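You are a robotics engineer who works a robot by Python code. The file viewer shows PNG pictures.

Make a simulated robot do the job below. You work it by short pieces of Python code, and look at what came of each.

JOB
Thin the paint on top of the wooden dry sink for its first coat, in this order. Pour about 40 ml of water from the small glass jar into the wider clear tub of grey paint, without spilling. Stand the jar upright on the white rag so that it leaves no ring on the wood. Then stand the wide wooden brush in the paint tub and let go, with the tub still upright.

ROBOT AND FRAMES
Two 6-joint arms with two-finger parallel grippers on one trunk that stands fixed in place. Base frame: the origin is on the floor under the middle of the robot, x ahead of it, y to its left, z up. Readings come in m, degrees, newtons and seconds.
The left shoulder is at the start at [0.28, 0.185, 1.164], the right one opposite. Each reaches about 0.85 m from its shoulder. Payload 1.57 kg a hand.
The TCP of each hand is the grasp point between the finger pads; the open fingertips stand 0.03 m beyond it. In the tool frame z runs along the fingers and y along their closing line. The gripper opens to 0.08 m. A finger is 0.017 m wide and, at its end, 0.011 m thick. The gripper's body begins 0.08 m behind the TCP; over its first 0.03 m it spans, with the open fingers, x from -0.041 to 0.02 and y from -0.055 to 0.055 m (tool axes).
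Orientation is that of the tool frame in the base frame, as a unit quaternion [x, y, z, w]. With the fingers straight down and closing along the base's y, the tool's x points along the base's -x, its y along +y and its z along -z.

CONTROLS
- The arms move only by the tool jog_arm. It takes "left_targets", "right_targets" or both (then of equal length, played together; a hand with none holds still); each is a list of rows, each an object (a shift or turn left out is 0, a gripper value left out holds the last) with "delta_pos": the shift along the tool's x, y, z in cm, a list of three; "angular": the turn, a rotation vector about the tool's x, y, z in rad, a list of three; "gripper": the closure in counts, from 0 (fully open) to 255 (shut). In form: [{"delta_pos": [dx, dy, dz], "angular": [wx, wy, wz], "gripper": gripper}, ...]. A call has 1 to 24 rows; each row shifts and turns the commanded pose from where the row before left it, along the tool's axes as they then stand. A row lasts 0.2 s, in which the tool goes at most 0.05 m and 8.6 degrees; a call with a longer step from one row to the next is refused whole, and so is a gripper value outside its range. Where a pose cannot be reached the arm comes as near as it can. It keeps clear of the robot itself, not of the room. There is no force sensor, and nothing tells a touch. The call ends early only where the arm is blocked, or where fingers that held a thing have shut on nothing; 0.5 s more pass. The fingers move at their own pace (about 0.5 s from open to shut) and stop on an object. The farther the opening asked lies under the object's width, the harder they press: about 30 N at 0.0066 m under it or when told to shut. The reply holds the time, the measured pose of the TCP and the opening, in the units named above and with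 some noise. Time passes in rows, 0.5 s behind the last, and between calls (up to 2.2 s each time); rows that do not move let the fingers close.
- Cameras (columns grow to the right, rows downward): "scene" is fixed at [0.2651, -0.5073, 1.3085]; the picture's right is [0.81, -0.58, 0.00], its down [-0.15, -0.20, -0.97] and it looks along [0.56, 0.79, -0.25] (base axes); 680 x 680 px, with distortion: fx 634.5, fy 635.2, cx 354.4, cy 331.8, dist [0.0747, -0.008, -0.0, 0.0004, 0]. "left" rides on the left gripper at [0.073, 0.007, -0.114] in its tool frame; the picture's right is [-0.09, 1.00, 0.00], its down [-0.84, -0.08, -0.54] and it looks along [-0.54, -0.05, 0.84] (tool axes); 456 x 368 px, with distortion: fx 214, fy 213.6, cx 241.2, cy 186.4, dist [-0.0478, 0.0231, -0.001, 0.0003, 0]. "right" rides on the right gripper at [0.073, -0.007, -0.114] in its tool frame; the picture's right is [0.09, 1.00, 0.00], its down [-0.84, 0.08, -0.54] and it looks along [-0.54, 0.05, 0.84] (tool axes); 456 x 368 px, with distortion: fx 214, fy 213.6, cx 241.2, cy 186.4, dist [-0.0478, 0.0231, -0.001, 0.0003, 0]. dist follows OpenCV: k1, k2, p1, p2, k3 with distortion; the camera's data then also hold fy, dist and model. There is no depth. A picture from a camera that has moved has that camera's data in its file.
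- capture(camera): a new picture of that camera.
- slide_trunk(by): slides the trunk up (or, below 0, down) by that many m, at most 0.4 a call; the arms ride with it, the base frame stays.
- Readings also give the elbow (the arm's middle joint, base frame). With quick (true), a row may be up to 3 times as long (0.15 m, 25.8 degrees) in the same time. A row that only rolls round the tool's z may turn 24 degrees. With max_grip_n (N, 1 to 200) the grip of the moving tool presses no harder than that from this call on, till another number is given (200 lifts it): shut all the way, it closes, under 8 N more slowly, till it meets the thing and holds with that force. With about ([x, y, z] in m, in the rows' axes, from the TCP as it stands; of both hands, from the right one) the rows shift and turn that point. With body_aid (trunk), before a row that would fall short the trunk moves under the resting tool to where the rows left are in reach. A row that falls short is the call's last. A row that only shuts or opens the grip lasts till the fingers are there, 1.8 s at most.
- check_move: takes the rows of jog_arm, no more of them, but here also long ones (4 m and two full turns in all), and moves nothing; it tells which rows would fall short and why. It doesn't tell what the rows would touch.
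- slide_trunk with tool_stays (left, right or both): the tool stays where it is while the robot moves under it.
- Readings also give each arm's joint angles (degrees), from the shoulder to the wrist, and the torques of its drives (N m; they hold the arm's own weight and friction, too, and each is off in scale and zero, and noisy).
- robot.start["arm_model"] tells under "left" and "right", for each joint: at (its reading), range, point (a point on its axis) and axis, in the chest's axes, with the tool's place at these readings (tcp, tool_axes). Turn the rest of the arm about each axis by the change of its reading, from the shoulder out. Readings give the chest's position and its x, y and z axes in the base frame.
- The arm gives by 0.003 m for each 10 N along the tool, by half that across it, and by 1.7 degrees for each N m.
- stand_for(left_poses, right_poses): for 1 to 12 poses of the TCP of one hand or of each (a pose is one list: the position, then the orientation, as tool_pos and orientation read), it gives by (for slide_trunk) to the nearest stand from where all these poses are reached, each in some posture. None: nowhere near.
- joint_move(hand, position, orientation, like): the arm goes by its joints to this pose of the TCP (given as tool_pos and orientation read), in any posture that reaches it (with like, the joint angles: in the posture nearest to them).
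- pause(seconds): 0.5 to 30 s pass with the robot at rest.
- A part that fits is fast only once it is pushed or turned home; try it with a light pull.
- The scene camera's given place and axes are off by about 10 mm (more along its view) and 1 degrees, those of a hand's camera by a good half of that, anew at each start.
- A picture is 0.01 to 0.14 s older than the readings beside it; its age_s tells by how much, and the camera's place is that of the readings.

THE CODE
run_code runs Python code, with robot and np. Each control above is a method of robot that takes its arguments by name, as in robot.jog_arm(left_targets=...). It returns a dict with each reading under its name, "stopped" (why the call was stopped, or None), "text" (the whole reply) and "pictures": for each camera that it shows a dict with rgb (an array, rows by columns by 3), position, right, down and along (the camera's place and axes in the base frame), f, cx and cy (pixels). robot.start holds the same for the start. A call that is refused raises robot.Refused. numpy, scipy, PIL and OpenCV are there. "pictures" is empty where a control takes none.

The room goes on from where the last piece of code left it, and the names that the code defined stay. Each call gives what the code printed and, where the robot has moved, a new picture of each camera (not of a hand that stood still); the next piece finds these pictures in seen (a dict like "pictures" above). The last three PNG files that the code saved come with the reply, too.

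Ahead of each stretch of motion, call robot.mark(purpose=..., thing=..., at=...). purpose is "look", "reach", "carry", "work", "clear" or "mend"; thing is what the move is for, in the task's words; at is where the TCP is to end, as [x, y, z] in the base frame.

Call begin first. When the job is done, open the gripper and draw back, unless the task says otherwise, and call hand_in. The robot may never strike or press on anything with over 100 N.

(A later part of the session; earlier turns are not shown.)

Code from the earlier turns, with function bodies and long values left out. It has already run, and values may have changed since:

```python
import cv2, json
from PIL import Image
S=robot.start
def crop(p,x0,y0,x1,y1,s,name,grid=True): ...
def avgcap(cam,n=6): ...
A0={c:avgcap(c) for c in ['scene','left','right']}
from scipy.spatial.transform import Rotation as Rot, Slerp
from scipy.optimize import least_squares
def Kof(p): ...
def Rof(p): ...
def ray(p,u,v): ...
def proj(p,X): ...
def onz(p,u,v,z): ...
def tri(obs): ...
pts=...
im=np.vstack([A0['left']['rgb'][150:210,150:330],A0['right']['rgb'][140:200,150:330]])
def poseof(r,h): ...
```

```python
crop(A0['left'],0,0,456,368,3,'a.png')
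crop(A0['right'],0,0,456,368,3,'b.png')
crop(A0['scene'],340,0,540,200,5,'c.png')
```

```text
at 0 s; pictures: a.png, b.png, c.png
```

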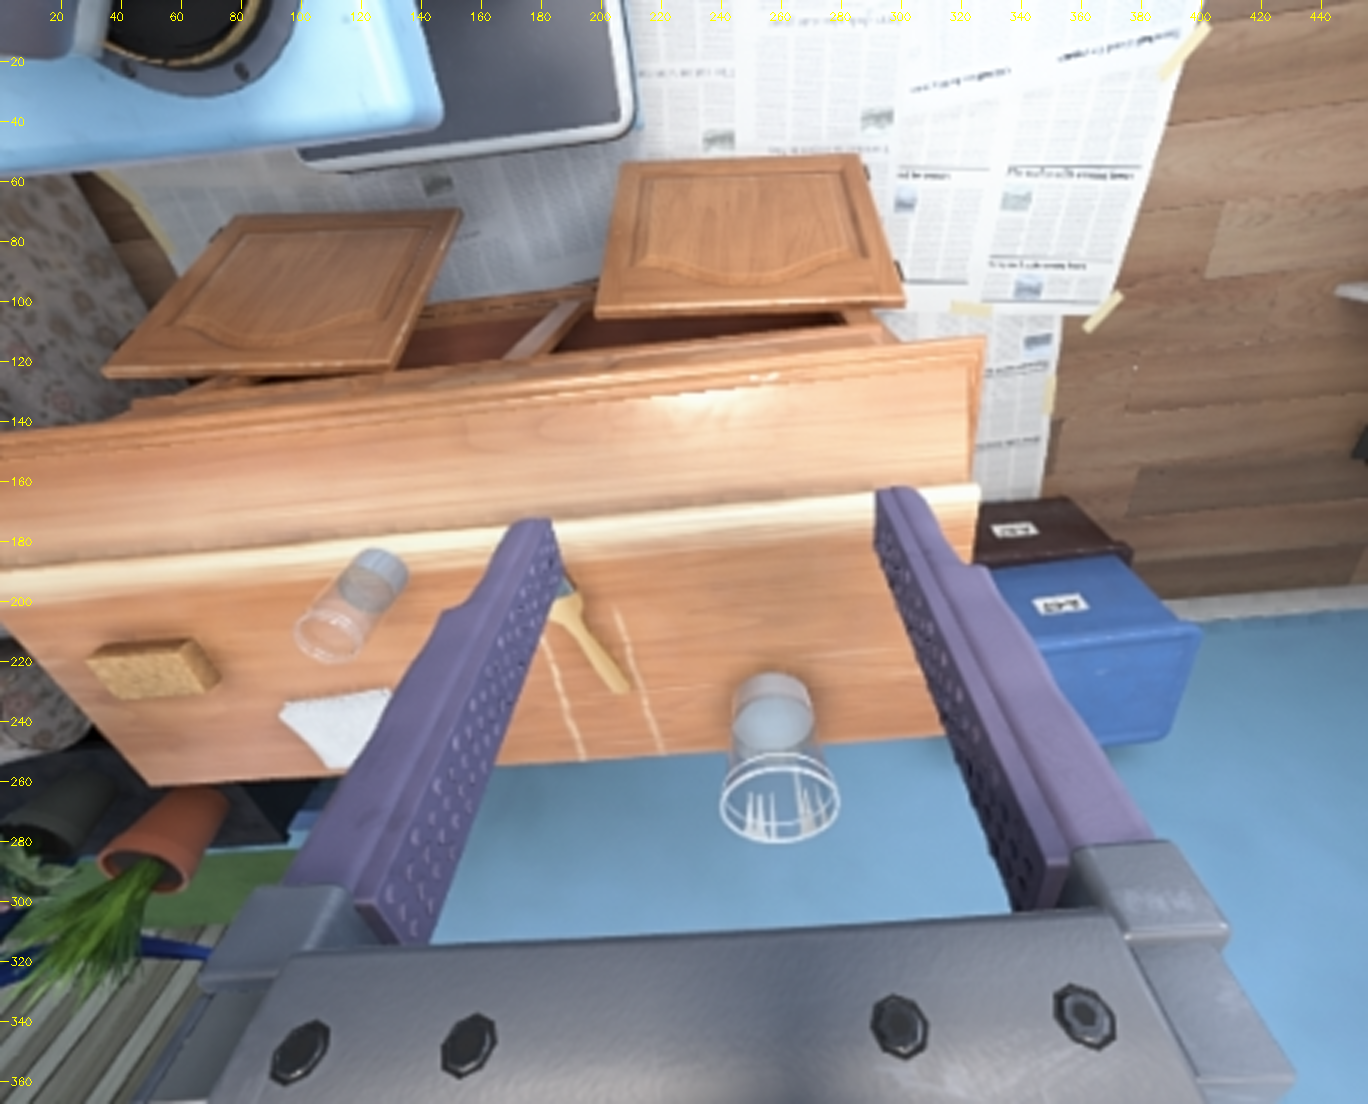

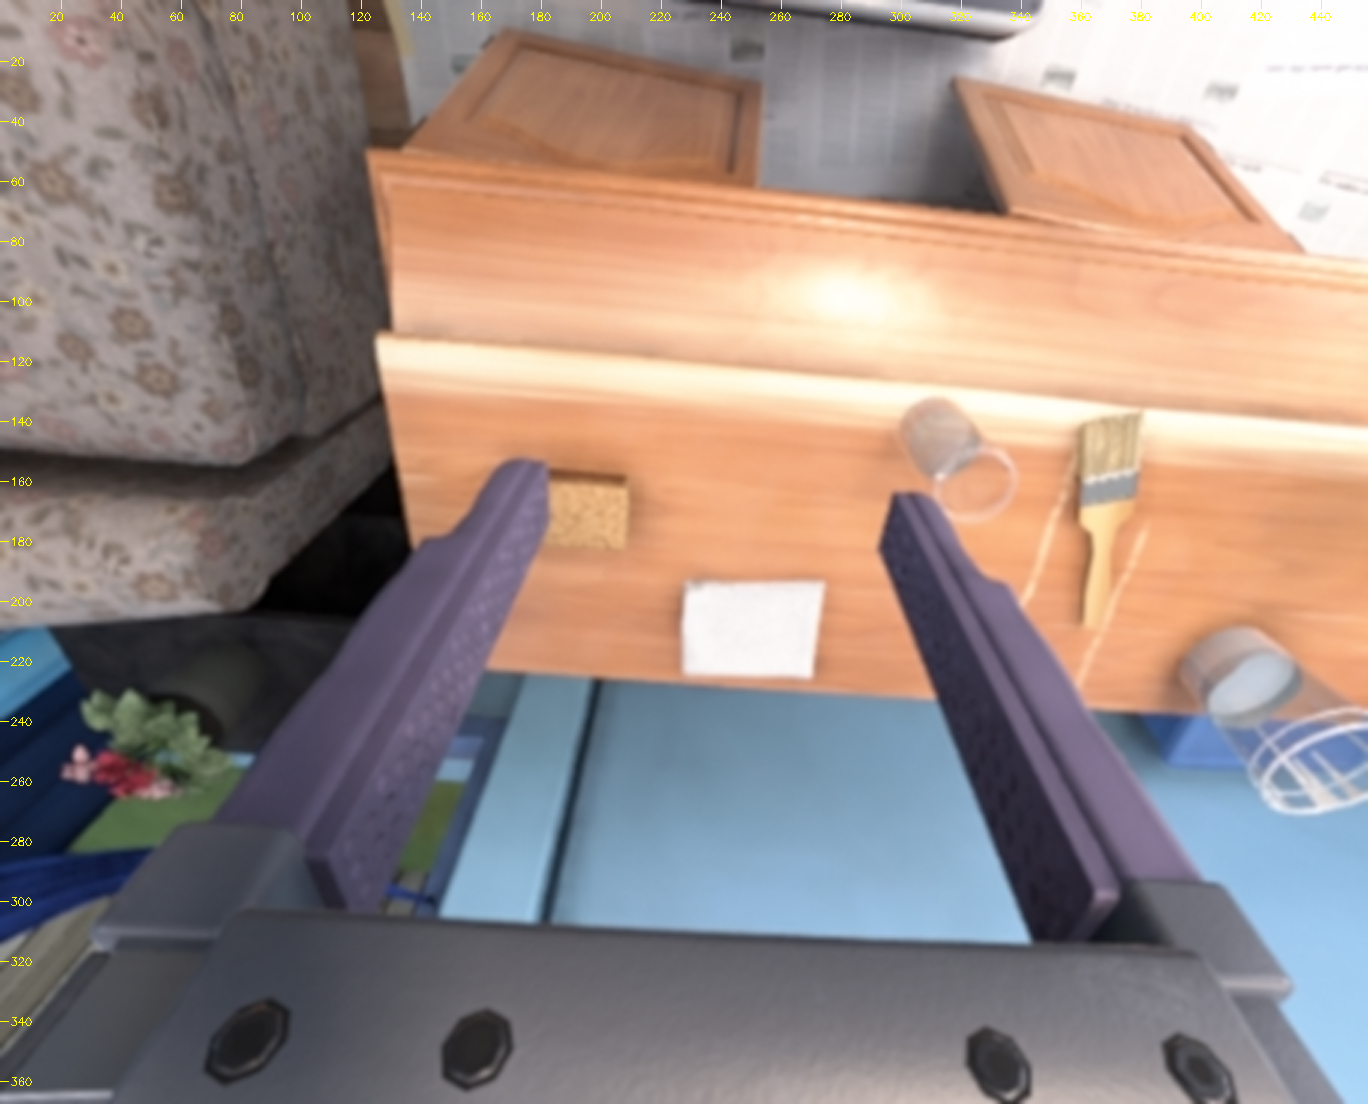

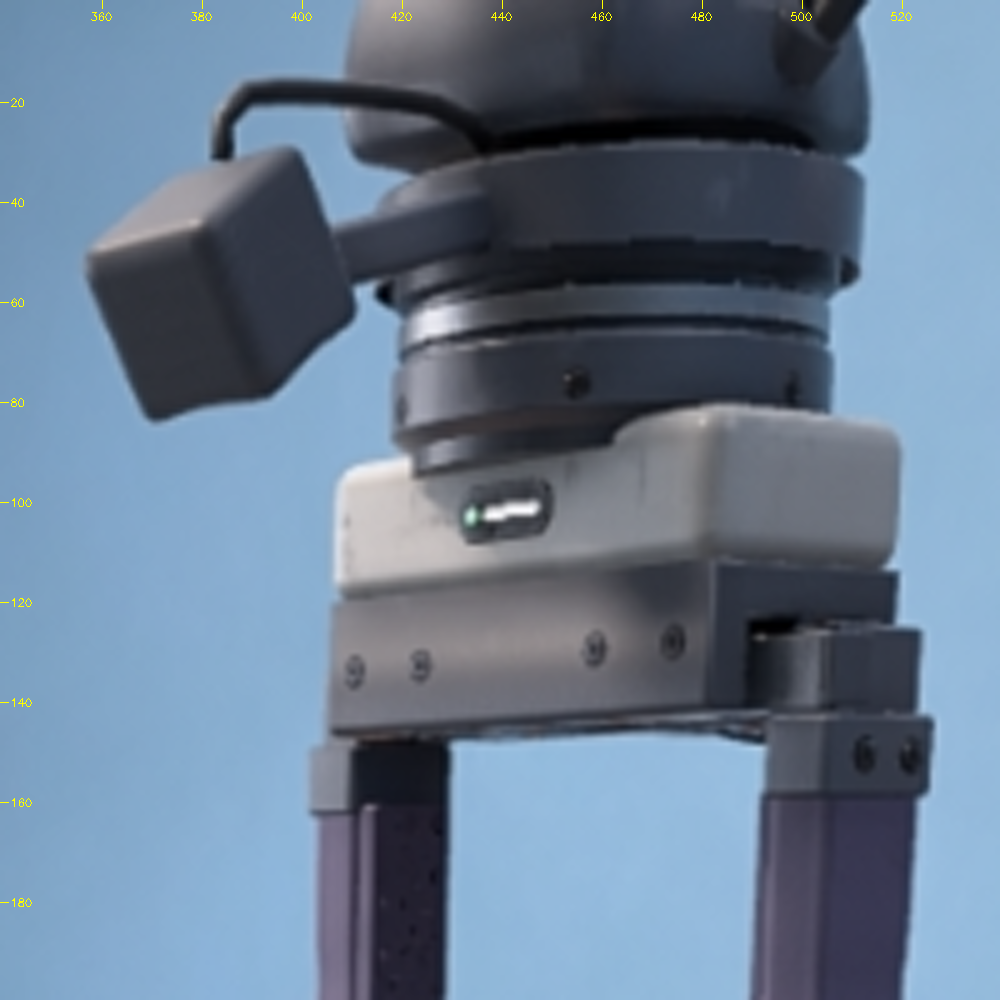

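```python
def corr(p,c,Rt=None):
    # c: 3 translation (camera axes), 3 rotvec (camera axes)
    q=dict(p); R=Rof(p); q['position']=p['position']+R@c[:3]; R2=R@Rot.from_rotvec(c[3:]).as_matrix()
    q['right'],q['down'],q['along']=R2.T; return q
VIEWS={'scene':('scene',A0['scene']),'left':('left',A0['left']),'right':('right',A0['right'])}
# hand cameras in tool frame
def intool(p,t,R):
    q=dict(p); q['position']=R.inv().apply(p['position']-t)
    for k in['right','down','along']: q[k]=R.inv().apply(p[k])
    return q
for h in ['left','right']:
    q=intool(A0[h],*poseof(S,h)); print(h,q['position'],q['right'],q['down'],q['along'])
CT={}
for h,s in(('left',1),('right',-1)):
    q=dict(A0[h]); q['position']=np.array([.073,.0067*s,-.114]); q['right']=np.array([-.0914*s,.9958,0]); q['down']=np.array([-.8368,-.0768*s,-.5419]); q['along']=np.array([-.5397,-.0495*s,.8404]); CT[h]=q
pts.update({
'd1':{'left':(207.2,53.5),'right':(316.8,25.2)},'d2':{'left':(285.5,50.8),'right':(395.5,40.8)},
'd3':{'left':(153.2,69.2),'right':(253.5,26.8)},'d4':{'left':(77.8,71.2),'right':(167.2,9.2)},
'n1':{'left':(238.8,45.8),'right':(352.5,25.5)},'n2':{'left':(291.8,39.2),'right':(406.5,29.8)},'n3':{'left':(145.5,61.2),'right':(248.5,15.8)},
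'sp1':{'left':(60.2,216.8),'right':(208.8,160.6),'scene':(617.2,625)},'sp2':{'left':(67.6,230.5),'right':(208.1,182.4),'scene':(650.8,602.2)},
'tc':{'left':(326.2,160.9),'scene':(189.8,420.8)},'tc2':{'left':(327.5,112.2),'scene':(133,463)},
'ferL2':{'scene':(326.3,484.3),'right':(379.3,156.5)},'ferR2':{'scene':(352.5,492.8),'right':(360.3,159.8)},
})
# robot points: name -> function of shape params
def rp(name,g,w=.08):
    xs,y1,y2,zs,zp,hw,zt=g
    s=1 if name[-1]=='+' else -1; n=name[:-1]
    return np.array({'so':[xs,s*y2,zs],'si':[xs,s*y1,zs],'pad':[hw,s*w/2,zp],'tf':[hw,s*w/2,zt],'tb':[-hw,s*w/2,zt],'ob':[-hw,s*(w/2+.009),zt],'of':[hw,s*(w/2+.009),zt]}[n])
HOBS={'left':{'so-':(99.8,350.2),'si-':(155.5,347.8),'si+':(299.2,341.5),'so+':(360.8,338.2),'pad-':(124.2,300.5),'pad+':(348.5,286.8),'tf-':(183.2,172.5),'tf+':(291.4,162.6),'tb+':(291.1,181.8),'tb-':(187.5,190.2)},
'right':{'so-':(81.8,346.2),'si-':(158.5,349.2),'si+':(332.2,354.5),'so+':(399.5,356.5),'pad-':(108.2,284.8),'pad+':(364.8,297.8),'tf-':(182.1,153.8),'tb-':(182.6,173.1),'tf+':(297.4,163.8),'tb+':(292.5,182.1)}}
def toolfromcam(h,p):
    Rm=Rof(p)@Rof(CT[h]).T; return p['position']-Rm@CT[h]['position'],Rot.from_matrix(Rm)
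SOBS=[(toolfromcam('right',A0['right']),.08,{'so+':(410.3,133.7),'si+':(423.5,132.5),'si-':(458.5,129.3),'so-':(474.1,127.7),'pad+':(414.5,160.3),'tf-':(484.7,297),'ob-':(510,296.3),'tb+':(426.8,281.3),'tf+':(412.3,283),'of+':(404.8,281.3)}),
(toolfromcam('left',A0['left']),.08,{'tb+':(83,215.3),'tf+':(70.3,216),'tf-':(85.3,219),'ob-':(101.5,219)})]
print(SOBS[0][0][0],SOBS[1][0][0])
ZC={'n1':(None,0.001,.003),'n2':(None,0.001,.003),'n3':(None,0.001,.003),'s1':('T',0,.001),'s2':('T',0,.001),'ragNR':('T',.002,.003),'ragNL':('T',.003,.003),'ragFL':('T',.006,.003),'ragFR':('T',.006,.003),'tc':('T',-.008,.005),
 'ferL':('F',0,.001),'ferR':('F',0,.001),'ferL2':('F',0,.001),'ferR2':('F',0,.001)}
def bundle(verbose=True):
    names=list(pts); X0=np.array([tri([(VIEWS[c][1],uv) for c,uv in pts[k].items()])[0] for k in names])
    g0=np.array([.02,.02,.04,-.07,-.055,.008,.03])
    def unpack(x): return {'scene':x[:6],'left':x[6:12],'right':x[12:18]},x[18:25],{'T':x[25],'F':x[26],None:0},x[27:].reshape(-1,3)
    def res(x,det=False):
        C,g,Z,X=unpack(x); r=[];D={}
        r+=list(C['scene']/np.r_[.008,.008,.014,[np.radians(1)]*3])
        for h in['left','right']: r+=list(C[h]/np.r_[.005,.005,.008,[np.radians(.6)]*3])
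        r+=list((g-g0)/np.array([.005,.02,.02,.02,.02,.0007,.0007]))
        r.append((Z['F']-Z['T']-.014)/.005)
        V={k:corr(p,C[c]) for k,(c,p) in VIEWS.items()}
        for k,Xk in zip(names,X):
            for c,uv in pts[k].items():
                e=proj(V[c],Xk)[0]-uv; D[k,c]=e; r+=list(e/.7)
            if k in ZC: a,b,s=ZC[k]; r.append((Xk[2]-Z[a]-b)/s)
        for h,o in HOBS.items():
            q=corr(CT[h],C[h])
            for n,uv in o.items(): e=proj(q,rp(n,g))[0]-uv; D[n,h]=e; r+=list(e/1.)
        for i,((t,R),w,o) in enumerate(SOBS):
            for n,uv in o.items(): e=proj(V['scene'],t+R.apply(rp(n,g,w)))[0]-uv; D[n,'S%d'%i]=e; r+=list(e/1.2)
        return D if det else np.array(r)
    s=least_squares(res,np.r_[np.zeros(18),g0,.85,.865,X0.ravel()],loss='soft_l1',f_scale=1.5,x_scale=.01)
    C,g,Z,X=unpack(s.x); sd=np.sqrt(np.diag(np.linalg.inv(s.jac.T@s.jac)))
    if verbose:
        for k in C: print(k,C[k][:3]*1000,np.degrees(C[k][3:]))
        print(g,Z,sd[25]); 
        for i,k in enumerate(names): print(k,X[i],sd[27+3*i:30+3*i])
        print({k:v.round(1).tolist() for k,v in res(s.x,True).items() if np.abs(v).max()>1.2})
    return C,g,Z,dict(zip(names,X))
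C,G,Z,X=bundle()
```

```text
left [ 0.074   0.0067 -0.1141] [-0.0914  0.9959  0.    ] [-0.8368 -0.0767 -0.5419] [-0.5397 -0.0495  0.8404]
right [ 0.0714 -0.006  -0.1137] [0.0935 0.9956 0.001 ] [-0.8364  0.0791 -0.5423] [-0.54    0.0499  0.8402]
[ 0.6128 -0.162   1.2604] [0.4718 0.3955 1.2966]
scene [  3.076   -5.8902 -18.9681] [ 0.693  -0.1087  0.7001]
left [ 1.9033 -7.3446 -1.29  ] [0.6064 0.2559 0.1579]
right [-0.332  -2.0652  8.079 ] [ 0.5082  0.7289 -0.1957]
[ 0.0184  0.0182  0.0332 -0.0879 -0.0686  0.0081  0.03  ] {'T': np.float64(0.8568142981346941), 'F': np.float64(0.8706838822437754), None: 0} 0.0029579642959485777
tubrim [0.9337 0.4115 1.0049] [0.0028 0.0026 0.0028]
jarrim [0.7133 0.0258 0.9728] [0.0018 0.0017 0.0019]
hend [0.8969 0.2419 0.8673] [0.0027 0.0024 0.0029]
s1 [1.016  0.2725 0.8569] [0.0034 0.0027 0.0031]
s2 [1.0183 0.1686 0.8566] [0.0033 0.0025 0.003 ]
ragNL [ 0.8782 -0.0334  0.8596] [0.0026 0.0019 0.0028]
ragFL [ 0.9953 -0.0241  0.8636] [0.0041 0.0028 0.0037]
ragFR [ 1.0007 -0.1616  0.8629] [0.0032 0.002  0.0032]
ragNR [ 0.888  -0.1668  0.8585] [0.0025 0.0018 0.0028]
paint [0.931  0.4113 0.8942] [0.0033 0.0029 0.0032]
ferL [0.7524 0.2195 0.8709] [0.0021 0.002  0.0024]
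ferR [0.7669 0.1748 0.8707] [0.0024 0.0026 0.0026]
briL [0.6789 0.1945 0.8662] [0.0029 0.0044 0.0037]
briR [0.694  0.15   0.8641] [0.0027 0.0037 0.0035]
d1 [ 0.3746  0.2206 -0.0038] [0.0056 0.0036 0.0136]
d2 [0.3985 0.6583 0.0104] [0.0057 0.0064 0.0135]
d3 [ 0.4191 -0.1064  0.0021] [0.0057 0.0038 0.0146]
d4 [ 0.3897 -0.5437  0.0151] [0.0062 0.0076 0.0167]
n1 [0.3553 0.4037 0.0013] [0.0055 0.0035 0.0029]
n2 [0.3463 0.6956 0.0015] [0.0056 0.0038 0.003 ]
n3 [ 0.3756 -0.1383  0.0011] [0.0056 0.0034 0.0029]
sp1 [ 0.7842 -0.2215  0.8832] [0.0024 0.0016 0.0025]
sp2 [ 0.8407 -0.223   0.8858] [0.0024 0.0017 0.0026]
tc [0.6773 0.6277 0.8514] [0.0025 0.0031 0.003 ]
tc2 [0.5644 0.6388 0.7906] [0.0029 0.0031 0.0031]
ferL2 [0.727  0.2117 0.8705] [0.0024 0.0029 0.0026]
ferR2 [0.7423 0.1662 0.8707] [0.0023 0.0026 0.0026]
{('sp1', 'right'): [-0.1, 2.0], ('tc2', 'left'): [-0.1, 3.2], ('tb+', 'right'): [-1.2, 0.3], ('of+', 'S0'): [1.3, 0.2]}
at 0 s; pictures: none, as the robot has not moved
```

```python
def cc(p,cam): return corr(p,C[cam])
sc=cc(A0['scene'],'scene'); lc=cc(A0['left'],'left'); rc=cc(A0['right'],'right')
def circ(c,r,R=None,n=90):
    a=np.linspace(0,2*np.pi,n); P=np.c_[r*np.cos(a),r*np.sin(a),0*a]
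    return np.array(c)+(P if R is None else R.apply(P))
def over(p,curves,x0,y0,x1,y1,s,name,enh=False):
    im=p['rgb'][y0:y1,x0:x1].astype(float)
    if enh: im=np.clip((im-im.mean((0,1)))*enh+140,0,255)
    c=cv2.resize(np.ascontiguousarray(im.astype(np.uint8)),None,fx=s,fy=s,interpolation=cv2.INTER_CUBIC)
    cols=[(255,0,0),(0,160,0),(0,0,255),(255,0,255),(0,0,0),(0,200,200)]
    for i,cv in enumerate(curves):
        for u,v in proj(p,cv): cv2.circle(c,(int((u-x0+.5)*s),int((v-y0+.5)*s)),1,cols[i%6],-1)
    st=10 if s>=6 else 20
    for x in range((x0//st+1)*st,x1,st):
        Xx=int((x-x0+.5)*s); cv2.line(c,(Xx,0),(Xx,8),(255,255,0),1); cv2.putText(c,str(x),(Xx-12,20),0,0.36,(255,255,0),1)
    for y in range((y0//st+1)*st,y1,st):
        Y=int((y-y0+.5)*s); cv2.line(c,(0,Y),(8,Y),(255,255,0),1); cv2.putText(c,str(y),(10,Y+4),0,0.36,(255,255,0),1)
    Image.fromarray(c).save(name)
over(sc,[],360,445,440,575,10,'a.png',enh=3)
J=X['jarrim'][:2]; T=.8568
over(sc,[circ([*J,T+.002],.027),circ([*J,.9728],.025),circ([*J,.897],.0263)],360,445,440,575,10,'b.png',enh=2)
U=np.array([.9325,.4114])
over(sc,[circ([*U,T],.045),circ([*U,1.0049],.056),circ([*U,.894],.044)],315,325,405,440,10,'c.png')
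```

```text
at 0 s; pictures: a.png, b.png, c.png
```

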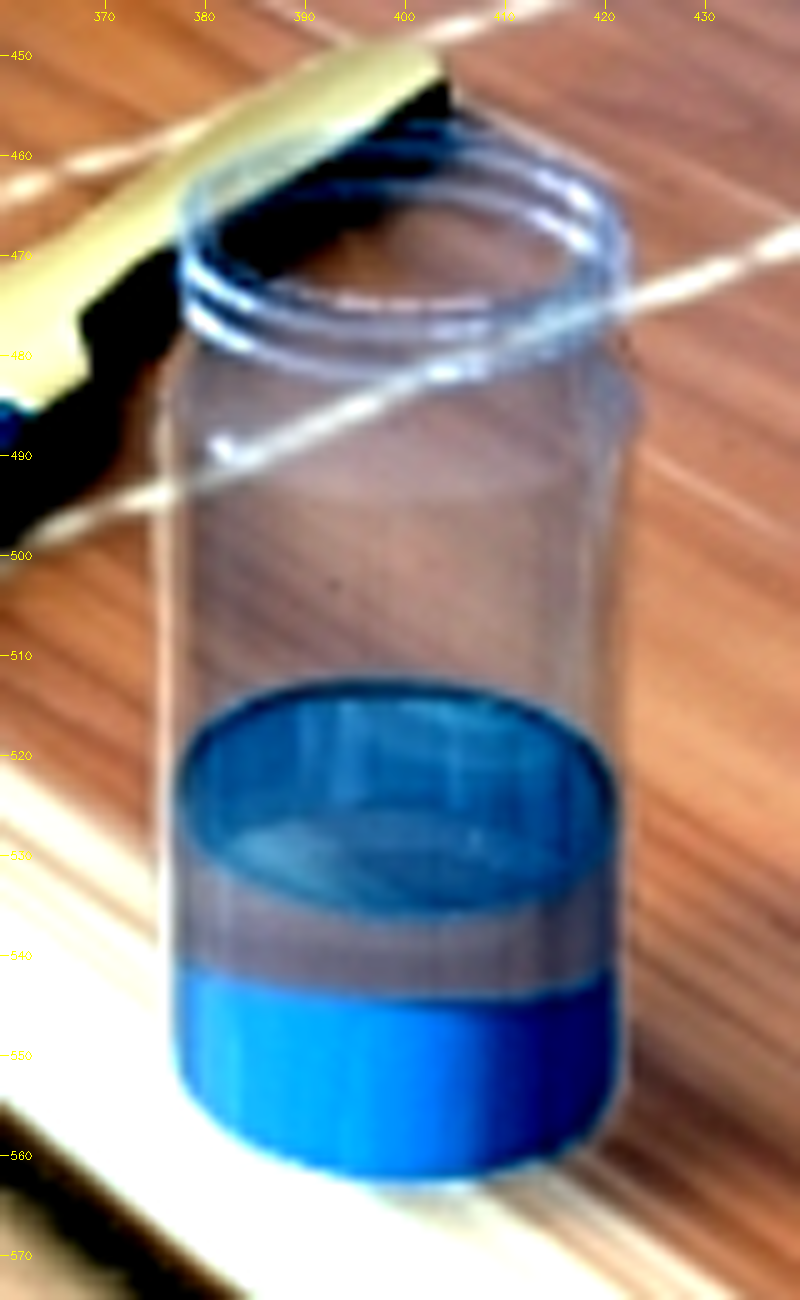

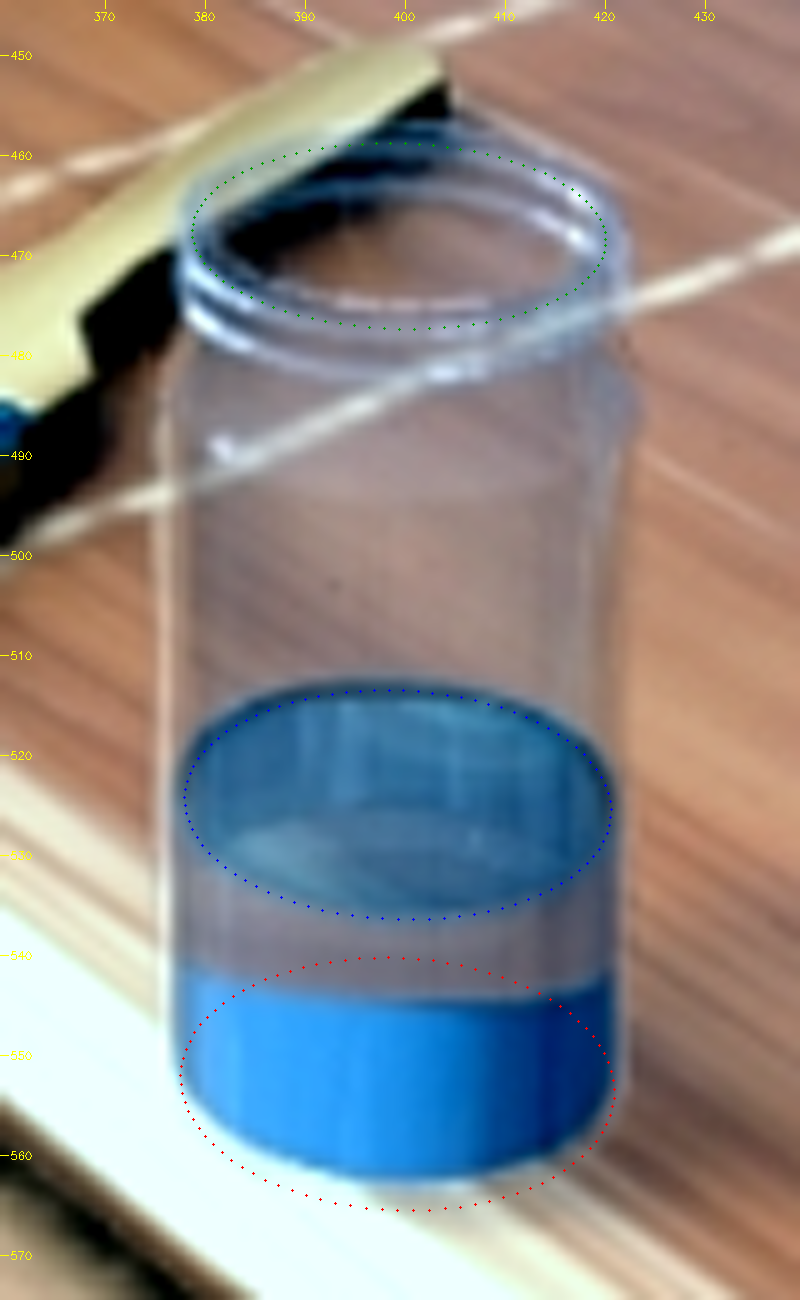

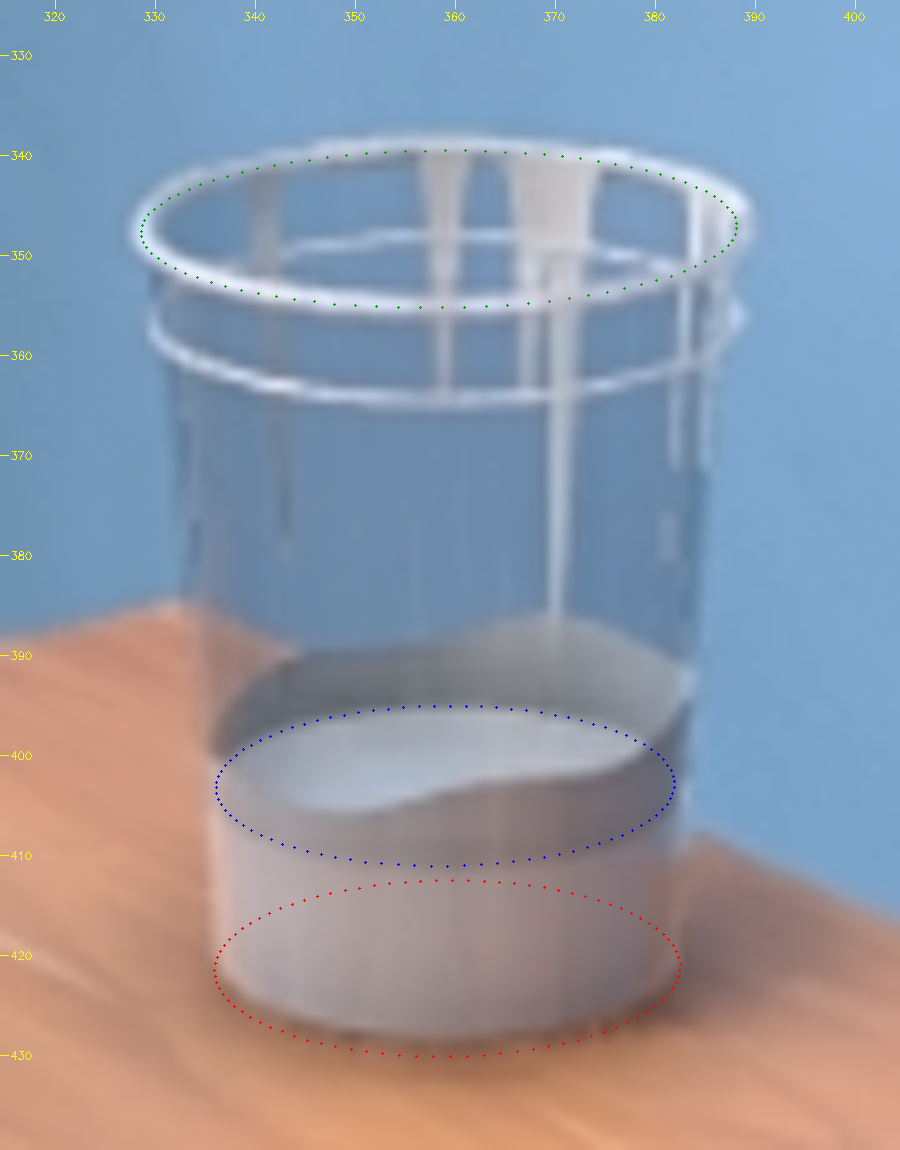

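```python
AM=S['arm_model']['left']; CH=np.array(S['chest position'])
def fk(q,ch=None,allp=False):
    ch=CH if ch is None else ch
    R=Rot.identity(); t=np.zeros(3); Ps=[]
    for i in range(7):
        a=np.array(AM['axis'][i]); p=np.array(AM['point'][i]); Ps.append(R.apply(p)+t+ch)
        if np.linalg.norm(a)<.5: continue
        Ri=Rot.from_rotvec(a/np.linalg.norm(a)*np.radians(q[i]-AM['at'][i]))
        t=t+R.apply(p-Ri.apply(p)); R=R*Ri
    out=(R.apply(AM['tcp'])+t+ch,R*Rot.from_matrix(np.array(AM['tool_axes']).T))
    return out+(np.array(Ps),) if allp else out
IDX=[0,1,3,4,5,6]; LO=np.array(AM['range'])[IDX,0]; HI=np.array(AM['range'])[IDX,1]
def ik(t,R,q0):
    def f(x):
        q=np.zeros(7);q[IDX]=x; a,b=fk(q); return np.r_[(a-t)*1000,np.degrees((b*R.inv()).as_rotvec())*3,(x-np.array(q0)[IDX])*.003]
    s=least_squares(f,np.clip(np.array(q0,float)[IDX],LO+.01,HI-.01),bounds=(LO,HI)); q=np.zeros(7);q[IDX]=s.x
    return q,np.linalg.norm(s.fun[:6])
DOWN=Rot.from_quat([0,1,0,0])
def ori(head,pitch): # heading of fingers, pitch below horizontal
    return Rot.from_euler('z',head,degrees=True)*Rot.from_euler('y',pitch-90,degrees=True)*DOWN
def hv(h): return np.array([np.cos(np.radians(h)),np.sin(np.radians(h)),0])
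ZG=.914
for h in(-20,-30,-40,-50):
    R=ori(h,30); g=np.array([*J,ZG])
    print(h,*ik(g,R,[-10,30,0,130,0,-40,0]),*ik(g-.08*hv(h)+[0,0,.015],R,[-10,30,0,130,0,-40,0]))
RAG=np.mean([X[k] for k in['ragNL','ragNR','ragFL','ragFR']],0); print(RAG)
print('rag',*ik(np.array([*RAG[:2],ZG+.006]),ori(-23,30),[-20,50,0,80,0,-20,0]))
def pourpose(h,th,lip,up=.061,rl=.025):
    Rt=Rot.from_rotvec(-hv(h)*np.radians(th)); l=hv(h+90)
    return np.array(lip)-Rt.apply(l*rl+[0,0,up]),Rt*ori(h,30)
for h in(10,20,30,40):
    q=[15,40,0,90,0,-20,0]
    for th,dz in((0,.15),(20,.13),(40,.10),(60,.06),(72,.04),(82,.04)):
        t,R=pourpose(h,th,[*U,1.005+dz]); q,e=ik(t,R,q); print(h,th,t,q.round(0),round(e,2))
```

```text
-20 [-20.1692  55.7511   0.     135.9227   0.1517 -71.6599   0.0396] 0.0002505255627131576 [-20.3187  58.6905   0.     147.       0.3366 -86.495    0.1385] 23.079789315474553
-30 [-13.0288  55.6756   0.     134.9867 -15.5839 -70.2262  -3.2856] 0.0002413989459322349 [ -4.0211  56.4776   0.     147.     -24.6936 -81.4855  -9.8443] 13.308235631227742
-40 [ -6.7212  55.5598   0.     132.2201 -31.1905 -66.5752  -4.6387] 0.0002506385337276621 [  4.5669  53.8983   0.     145.2734 -39.1339 -74.3475 -13.8426] 0.00035137742162046943
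-50 [ -1.7687  55.658    0.     127.8407 -46.8138 -62.3555  -2.9413] 0.00030448179837080984 [ 11.3661  52.7001   0.     138.2186 -56.5495 -65.641  -10.5119] 0.0003568873708245908
[ 0.9405 -0.0965  0.8611]
rag [-23.041   69.6719   0.      73.447    0.0895 -23.1052  -0.0616] 5.509679300499336e-05
10 0 [0.9368 0.3868 1.094 ] [ 20.  44.   0.  88. -37. -14.  31.] 0.0
10 20 [0.9402 0.3677 1.0862] [ 22.  46.   0.  87. -59. -24.  68.] 0.0
10 40 [0.9426 0.3539 1.0743] [ 24.  50.   0.  86. -62. -37.  85.] 0.0
10 60 [0.9438 0.3471 1.0562] [ 26.  57.   0.  83. -60. -50.  98.] 0.0
10 72 [0.9439 0.3467 1.0499] [ 27.  61.   0.  81. -58. -57. 106.] 0.0
10 82 [0.9436 0.3485 1.0613] [ 28.  62.   0.  80. -56. -62. 114.] 0.0
20 0 [0.9411 0.3879 1.094 ] [ 16.  45.   0.  87.  17. -12. -15.] 0.0
20 20 [0.9477 0.3697 1.0862] [ 18.  46.   0.  87. -29. -17.  46.] 0.0
20 40 [0.9525 0.3566 1.0743] [ 20.  49.   0.  88. -41. -30.  73.] 0.0
20 60 [0.9548 0.35   1.0562] [ 22.  55.   0.  87. -42. -44.  89.] 0.0
20 72 [0.955  0.3496 1.0499] [ 24.  59.   0.  86. -42. -52.  97.] 0.0
20 82 [0.9544 0.3514 1.0613] [ 24.  60.   0.  85. -41. -58. 105.] 0.0
30 0 [0.945  0.3897 1.094 ] [ 12.  46.   0.  84.  62. -17. -52.] 0.0
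30 20 [0.9547 0.373  1.0862] [ 14.  47.   0.  86.  16. -15.  10.] 0.0
30 40 [0.9617 0.3609 1.0743] [ 16.  50.   0.  87. -15. -25.  55.] 0.0
30 60 [0.9652 0.3548 1.0562] [ 19.  55.   0.  88. -23. -40.  78.] 0.0
30 72 [0.9654 0.3545 1.0499] [ 20.  58.   0.  87. -24. -49.  88.] 0.0
30 82 [0.9644 0.3561 1.0613] [ 20.  59.   0.  87. -25. -55.  96.] 0.0
40 0 [0.9486 0.3922 1.094 ] [  9.  49.   0.  78.  85. -27. -67.] 0.0
40 20 [0.961  0.3774 1.0862] [ 11.  49.   0.  81.  57. -19. -24.] 0.0
40 40 [0.97   0.3667 1.0743] [ 13.  51.   0.  84.  16. -23.  32.] 0.0
40 60 [0.9745 0.3614 1.0562] [ 15.  56.   0.  86.  -2. -37.  65.] 0.0
40 72 [0.9748 0.361  1.0499] [ 16.  59.   0.  86.  -6. -46.  78.] 0.0
40 82 [0.9736 0.3625 1.0613] [ 16.  60.   0.  87.  -8. -52.  87.] 0.0
at 0 s; pictures: none, as the robot has not moved
```

```python
t0,R0=SOBS[0][0]
for uv,y in(((357,51),.008),((379,45),-.022),((371,83),.008),((393,79),-.022),((400,29),-.022),((410,62),-.022),((385,19),-.007)):
    d=ray(sc,*uv); Pp=sc['position']+d*((t0[1]+y)-sc['position'][1])/d[1]; print(uv,R0.inv().apply(Pp-t0))
PH=27; HG=-42
Rg=ori(HG,PH); tg=np.array([*J,ZG]); tpre=tg-.09*hv(HG)+[0,0,.02]
qpre,e=ik(tpre,Rg,[4,54,0,145,-39,-74,-14]); print(qpre,e)
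qs=np.array(S['left_joint angles'])
for s in np.linspace(0,1,16):
    t,R=fk(qs+(qpre-qs)*s); tip=t+R.apply([0,0,.03]); print(round(s,2),t,tip,np.linalg.norm(tip[:2]-J).round(3))
def rows_for(start,poses,grip=None):
    t,R=start; rows=[]
    for i,(t2,R2) in enumerate(poses):
        r={'delta_pos':(R.inv().apply(t2-t)*100).tolist(),'angular':(R.inv()*R2).as_rotvec().tolist()}
        if grip is not None:
            gi=grip[i] if hasattr(grip,'__len__') else grip
            if gi is not None: r['gripper']=int(gi)
        rows.append(r); t,R=t2,R2
    return rows
def stats(rows): return len(rows),max(np.linalg.norm(r['delta_pos']) for r in rows),max(np.degrees(np.linalg.norm(r['angular'])) for r in rows)
def ease(n,a=.25):
    s=np.linspace(0,1,n*20+1); v=np.minimum(1,np.minimum(s,1-s)/a); v=v*v*(3-2*v); c=np.r_[0,np.cumsum((v[1:]+v[:-1])/2)]; return (c/c[-1])[20::20]
def line(p0,p1,n,a=.35):
    sl=Slerp([0,1],Rot.concatenate([p0[1],p1[1]])); return [(p0[0]+(p1[0]-p0[0])*s,sl(min(s,1))) for s in ease(n,a)]
path=[fk(qs+(qpre-qs)*s) for s in ease(20)]
rows=rows_for(poseof(S,'left'),path); print(stats(rows))
print(robot.check_move(left_targets=rows+rows_for(path[-1],[(tg,Rg)]))['text'])
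```

```text
(357, 51) [ 0.0871  0.0081 -0.1364]
(379, 45) [ 0.0921 -0.0219 -0.1349]
(371, 83) [ 0.0756  0.0081 -0.1178]
(393, 79) [ 0.0809 -0.0219 -0.1164]
(400, 29) [ 0.0754 -0.022  -0.1455]
(410, 62) [ 0.0669 -0.022  -0.1273]
(385, 19) [ 0.0755 -0.007  -0.1538]
[  9.2522  55.2835   0.     145.3015 -45.5519 -76.7578 -16.358 ] 5.2634932105918354e-05
0.0 [0.4721 0.395  1.2935] [0.4721 0.395  1.2635] 0.441
0.07 [0.5011 0.4225 1.257 ] [0.5014 0.425  1.2271] 0.452
0.13 [0.5305 0.4435 1.2203] [0.5315 0.4483 1.1907] 0.46
0.2 [0.5604 0.4572 1.1838] [0.5625 0.4641 1.1547] 0.463
0.27 [0.5904 0.463  1.1477] [0.5941 0.4713 1.1192] 0.461
0.33 [0.6199 0.46   1.1123] [0.6257 0.4692 1.0844] 0.452
0.4 [0.6478 0.4479 1.0778] [0.656  0.4572 1.0505] 0.435
0.47 [0.6728 0.4266 1.0447] [0.6835 0.4351 1.018 ] 0.41
0.53 [0.6932 0.3966 1.0137] [0.7066 0.4035 0.9877] 0.378
0.6 [0.7078 0.3589 0.9857] [0.7235 0.3632 0.9605] 0.338
0.67 [0.7152 0.3151 0.9617] [0.7329 0.3161 0.9375] 0.291
0.73 [0.7149 0.2672 0.9429] [0.734  0.2645 0.9199] 0.24
0.8 [0.7068 0.2178 0.9302] [0.7268 0.211  0.9089] 0.186
0.87 [0.6917 0.1695 0.9244] [0.712  0.1586 0.9052] 0.133
0.93 [0.6709 0.1248 0.9257] [0.6911 0.1101 0.9091] 0.087
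1.0 [0.6465 0.086  0.934 ] [0.6663 0.0682 0.9204] 0.063
(20, np.float64(5.163136315245422), np.float64(8.789795351501777))
every row is in reach
at 0 s; pictures: scene
```

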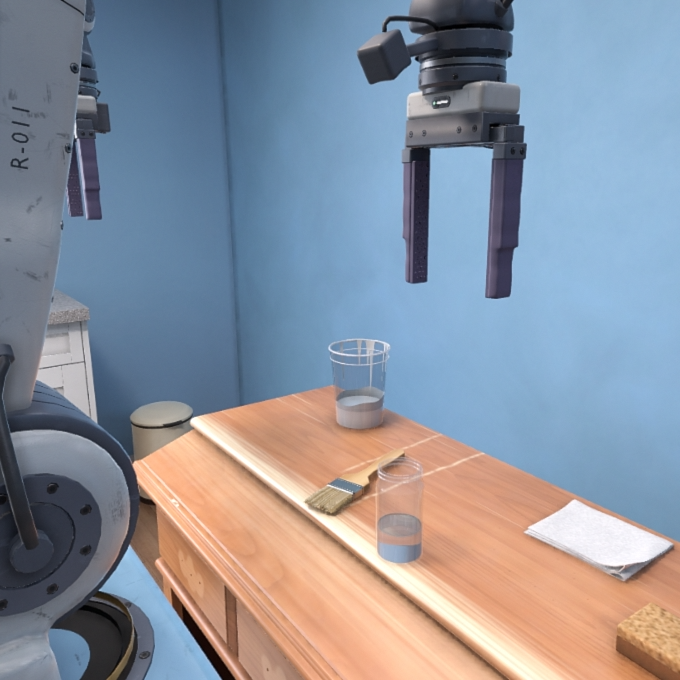

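```python
def ikpos(t,q):
    q=np.array(q,float)
    def f(x):
        qq=q.copy(); qq[[0,1,3]]=x; return (fk(qq)[0]-t)*1000
    q[[0,1,3]]=least_squares(f,q[[0,1,3]]).x; return q
def bez(P,s):
    P=[np.array(p,float) for p in P]
    while len(P)>1: P=[a+(b-a)*s for a,b in zip(P[:-1],P[1:])]
    return P[0]
tst=np.array([.4722,.3955,1.2965])
BZ=[tst,[.58,.37,1.19],tpre-.06*hv(HG)+[0.03,0.01,.07],tpre]
path=[]
for s in ease(23):
    t=bez(BZ,s); qq=qs+(qpre-qs)*s; qq[4]=qpre[4]*s**2; q=ikpos(t,qq); _,R,Ps=fk(q,allp=True); path.append((t,R)); print(round(s,2),t,q.round(0),Ps[5])
rows=rows_for((tst,DOWN),path); print(stats(rows))
print(robot.check_move(left_targets=rows)['text'])
```

```text
0.0 [0.4727 0.3954 1.296 ] [ 47.  -8.   0.  99.  -0.  88. -47.] [0.4706 0.3932 1.521 ]
0.01 [0.4759 0.3945 1.2928] [ 47.  -8.   0. 100.  -0.  86. -47.] [0.4711 0.3895 1.5177]
0.03 [0.4833 0.3921 1.285 ] [ 45.  -9.   0. 103.  -0.  82. -46.] [0.4721 0.3806 1.5095]
0.07 [0.495  0.3867 1.2719] [ 43. -11.   0. 108.  -0.  76. -45.] [0.4736 0.3657 1.4949]
0.12 [0.5097 0.3772 1.2536] [ 39. -13.   0. 114.  -1.  68. -44.] [0.4748 0.3454 1.4736]
0.18 [0.5254 0.3635 1.232 ] [ 35. -15.   0. 120.  -1.  58. -42.] [0.4753 0.3224 1.4474]
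0.24 [0.5402 0.3468 1.2091] [ 30. -16.   0. 127.  -3.  49. -40.] [0.4749 0.2997 1.4192]
0.3 [0.554  0.3279 1.1857] [ 26. -17.   0. 133.  -4.  39. -38.] [0.4739 0.2784 1.39  ]
0.36 [0.5667 0.3071 1.1617] [ 21. -16.   0. 139.  -6.  29. -36.] [0.4728 0.2592 1.3605]
0.41 [0.5785 0.2849 1.1376] [ 17. -14.   0. 144.  -8.  20. -35.] [0.4722 0.2424 1.3314]
0.47 [0.5892 0.2618 1.1135] [ 13. -11.   0. 148. -10.  10. -33.] [0.4726 0.2283 1.303 ]
0.53 [0.5991 0.2382 1.0897] [  9.  -6.   0. 151. -13.   1. -31.] [0.4742 0.2169 1.2756]
0.59 [0.608  0.2146 1.0663] [  7.  -0.   0. 153. -16.  -9. -29.] [0.4769 0.2083 1.2491]
0.64 [0.616  0.1914 1.0437] [  5.   6.   0. 154. -19. -18. -27.] [0.4805 0.2025 1.223 ]
0.7 [0.6231 0.1691 1.022 ] [  4.  14.   0. 155. -23. -28. -26.] [0.4846 0.1995 1.1967]
0.76 [0.6293 0.1482 1.0014] [  4.  21.   0. 154. -26. -37. -24.] [0.489  0.1993 1.1697]
0.82 [0.6347 0.1291 0.9823] [  5.  29.   0. 153. -31. -47. -22.] [0.493  0.2017 1.1412]
0.88 [0.6393 0.1124 0.965 ] [  6.  37.   0. 152. -35. -56. -20.] [0.4961 0.2062 1.111 ]
0.93 [0.6426 0.0999 0.9512] [  7.  44.   0. 149. -39. -65. -19.] [0.4977 0.2115 1.0821]
0.97 [0.6448 0.092  0.9418] [  8.  50.   0. 147. -42. -71. -17.] [0.4979 0.216  1.0587]
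0.99 [0.6459 0.0879 0.9365] [  9.  54.   0. 146. -45. -75. -17.] [0.4977 0.2188 1.0437]
1.0 [0.6464 0.0863 0.9343] [  9.  55.   0. 145. -45. -76. -16.] [0.4975 0.2201 1.0371]
1.0 [0.6465 0.086  0.934 ] [  9.  55.   0. 145. -46. -77. -16.] [0.4975 0.2202 1.0361]
(23, np.float64(3.509089486132768), np.float64(6.797016036686271))
left hand would fall short: row 11, 12, 13, 14, 15, 16, 17, 18, 19, 20, 21 (row 11: joint 3 at its end (1 is at the shoulder); short by 0.012 m and 2.0 degrees; another posture of the arm reaches the last pose; with body_aid the robot looks for a place from which the rows are in reach)
at 0 s; pictures: scene
```

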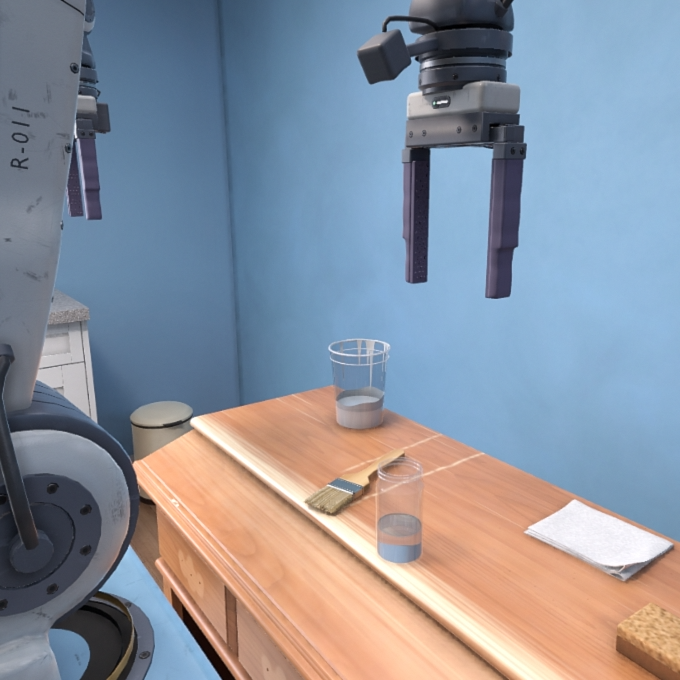

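```python
HG=-50
Rg=ori(HG,PH); tpre=tg-.09*hv(HG)+[0,0,.025]
qpre,e=ik(tpre,Rg,[4,54,0,145,-39,-74,-14]); print(qpre,e)
BZ=[tst,[.64,.39,1.17],tpre-.07*hv(HG)+[0.05,0.02,.06],tpre]
path=[]
for s in ease(20):
    t=bez(BZ,s); qq=qs+(qpre-qs)*s; qq[4]=qpre[4]*s**1.5; q=ikpos(t,qq); _,R,Ps=fk(q,allp=True); path.append((t,R))
    tips=t+R.apply([[0,.04,.03],[0,-.04,.03]]); print(round(s,2),t,q.round(0),Ps[5],np.linalg.norm(tips[:,:2]-J,axis=1))
rows=rows_for((tst,DOWN),path); print(stats(rows))
print(robot.check_move(left_targets=rows)['text'])
A0['scene']=avgcap('scene',10); sc=cc(A0['scene'],'scene')
```

```text
[ 14.4423  52.9007   0.     139.5292 -59.522  -68.8555 -12.014 ] 0.00015738930788439302
0.0 [0.4734 0.3955 1.2956] [ 47.  -8.   0.  99.  -0.  88. -47.] [0.4712 0.3932 1.5206] [0.4748 0.4078]
0.02 [0.4807 0.395  1.29  ] [ 46.  -8.   0. 101.  -0.  85. -47.] [0.4756 0.3891 1.5148] [0.4708 0.4037]
0.05 [0.4965 0.3931 1.2771] [ 43.  -8.   0. 103.  -1.  80. -46.] [0.4851 0.379  1.5013] [0.4615 0.3943]
0.1 [0.5192 0.3874 1.2564] [ 39.  -8.   0. 108.  -2.  72. -44.] [0.4983 0.3613 1.4789] [0.446  0.3794]
0.17 [0.5444 0.3764 1.2303] [ 33.  -8.   0. 114.  -4.  62. -42.] [0.5109 0.3377 1.4493] [0.4251 0.36  ]
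0.23 [0.5671 0.361  1.2027] [ 28.  -8.   0. 120.  -7.  51. -39.] [0.5195 0.3125 1.4171] [0.4011 0.3385]
0.3 [0.5867 0.342  1.1748] [ 23.  -7.   0. 126. -10.  41. -37.] [0.5238 0.2883 1.3841] [0.3747 0.3155]
0.37 [0.6034 0.3202 1.1471] [ 18.  -6.   0. 132. -13.  30. -34.] [0.5247 0.2666 1.351 ] [0.3462 0.2909]
0.43 [0.6173 0.2962 1.1196] [ 15.  -3.   0. 137. -17.  20. -32.] [0.5235 0.2486 1.3185] [0.3158 0.2648]
0.5 [0.6286 0.2707 1.0928] [ 12.   0.   0. 141. -21.  10. -30.] [0.5213 0.2349 1.2873] [0.2842 0.2375]
0.57 [0.6377 0.2442 1.0669] [ 10.   5.   0. 144. -25.  -1. -27.] [0.5195 0.2257 1.2574] [0.252  0.2094]
0.63 [0.6447 0.2175 1.0421] [  9.  10.   0. 146. -30. -11. -25.] [0.5186 0.2209 1.2284] [0.22   0.1811]
0.7 [0.6498 0.1912 1.0188] [  8.  16.   0. 147. -35. -22. -23.] [0.5191 0.2202 1.1996] [0.1888 0.1534]
0.77 [0.6533 0.1659 0.9972] [  9.  23.   0. 147. -40. -32. -20.] [0.5208 0.223  1.1698] [0.159  0.1275]
0.83 [0.6553 0.1422 0.9775] [ 10.  31.   0. 147. -45. -43. -18.] [0.523  0.2287 1.1377] [0.1313 0.1051]
0.9 [0.6561 0.1217 0.9608] [ 12.  39.   0. 145. -51. -53. -16.] [0.5251 0.2359 1.1036] [0.1071 0.0884]
0.95 [0.656  0.107  0.9489] [ 13.  46.   0. 142. -55. -61. -14.] [0.5262 0.2424 1.0732] [0.0896 0.0794]
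0.98 [0.6557 0.0987 0.9422] [ 14.  50.   0. 141. -58. -66. -13.] [0.5266 0.2464 1.0522] [0.0796 0.076 ]
1.0 [0.6555 0.0953 0.9394] [ 14.  53.   0. 140. -59. -68. -12.] [0.5266 0.2481 1.0427] [0.0755 0.075 ]
1.0 [0.6555 0.0948 0.939 ] [ 14.  53.   0. 140. -60. -69. -12.] [0.5266 0.2484 1.0411] [0.0749 0.0749]
(20, np.float64(3.90225356411001), np.float64(8.937747853588442))
left hand would fall short: row 13, 14 (row 13: joint 3 at its end (1 is at the shoulder); short by 0.012 m and 2.0 degrees; another posture of the arm reaches the last pose; with body_aid the robot looks for a place from which the rows are in reach)
at 0 s; pictures: scene
```

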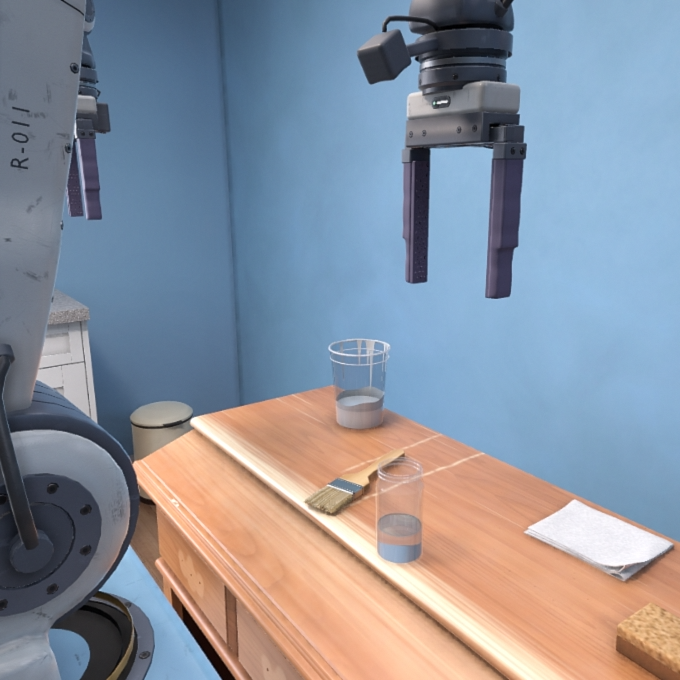

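```python
BZ=[tst,[.65,.39,1.17],tpre-.075*hv(HG)+[0.075,0.035,.055],tpre]
path=[];Q=[]
for s in ease(21):
    t=bez(BZ,s); qq=qs+(qpre-qs)*s; qq[4]=qpre[4]*s**1.5; q=ikpos(t,qq); path.append((t,fk(q)[1])); Q.append(q)
print(np.array(Q)[:,[3,5]].T.round(0))
rows=rows_for((tst,DOWN),path); print(stats(rows))
ck=robot.check_move(left_targets=rows)['text']; print(ck)
CMD=(tst,DOWN); LAST=S
def go(path,grip=None,**kw):
    global CMD,LAST
    rows=rows_for(CMD,path,grip); r=robot.jog_arm(left_targets=rows,**kw); LAST=r; CMD=path[-1]
    t,R=poseof(r,'left')
    print('stopped',r['stopped'],'clock',r['clock'],'pos',t,'err mm',((t-CMD[0])*1000).round(1),'deg',np.degrees((R*CMD[1].inv()).as_rotvec()).round(2),'w',r['left_width'],'q',r['left_joint angles'],'tau',r['left_joint torques'],'chest',r['chest position'])
    return r
if 'every row is in reach' in ck and stats(rows)[2]<8.6:
    robot.mark(purpose='reach',thing='small glass jar',at=tg.tolist())
    r=go(path)
```

```text
[[ 99. 100. 103. 107. 112. 117. 123. 128. 133. 137. 140. 143. 145. 145. 146. 145. 143. 142. 140. 140. 140.]
 [ 88.  86.  81.  74.  64.  54.  44.  34.  24.  14.   5.  -5. -15. -25. -35. -45. -55. -62. -67. -69. -69.]]
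(21, np.float64(3.8103811294267196), np.float64(8.519922566220416))
every row is in reach
stopped None clock 5.4 pos [0.6553 0.0947 0.9365] err mm [-0.2 -0.1 -2.5] deg [0.35 0.15 0.24] w 0.08 q [14.3, 53.6, 0.0, 139.6, -58.9, -69.0, -12.7] tau [0.44, -8.28, -0.32, -0.35, -0.15, -1.27, 0.02] chest [0.2793, -0.0003, 1.164]
at 5 s; pictures: scene, left
```

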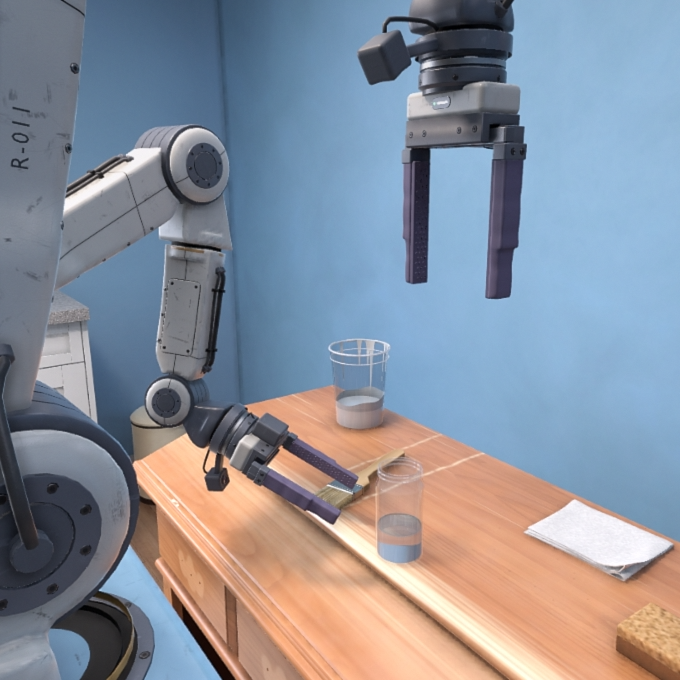

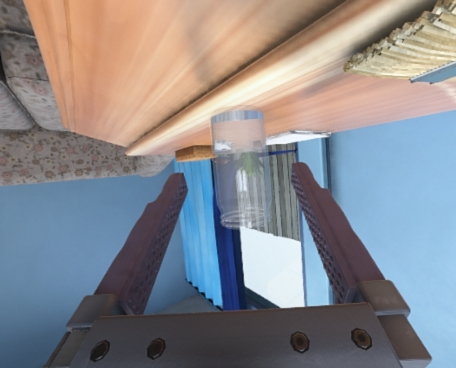

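```python
A1={c:avgcap(c,8) for c in['scene','left']}
l1=cc(A1['left'],'left'); s1=cc(A1['scene'],'scene')
print(toolfromcam('left',A1['left']))
cur=[circ([*J,.863],.0268),circ([*J,.975],.025),circ([*J,.8975],.0268),circ([*J,T],.0285)]
over(l1,cur,195,95,290,240,8,'a.png',enh=1.8)
over(l1,[],195,95,290,240,8,'b.png',enh=2.2)
t,R=poseof(r,'left')
over(s1,[t+R.apply([rp(n+s,G) for n in['tf','tb','of','ob','pad'] for s in '+-'])],240,420,380,540,8,'c.png')
```

```text
(array([0.6546, 0.0952, 0.9377]), Rotation.from_matrix(array([[-0.2953,  0.7636,  0.5742],
                            [ 0.3512,  0.6457, -0.678 ],
                            [-0.8885,  0.0014, -0.4588]])))
at 5 s; pictures: a.png, b.png, c.png
```

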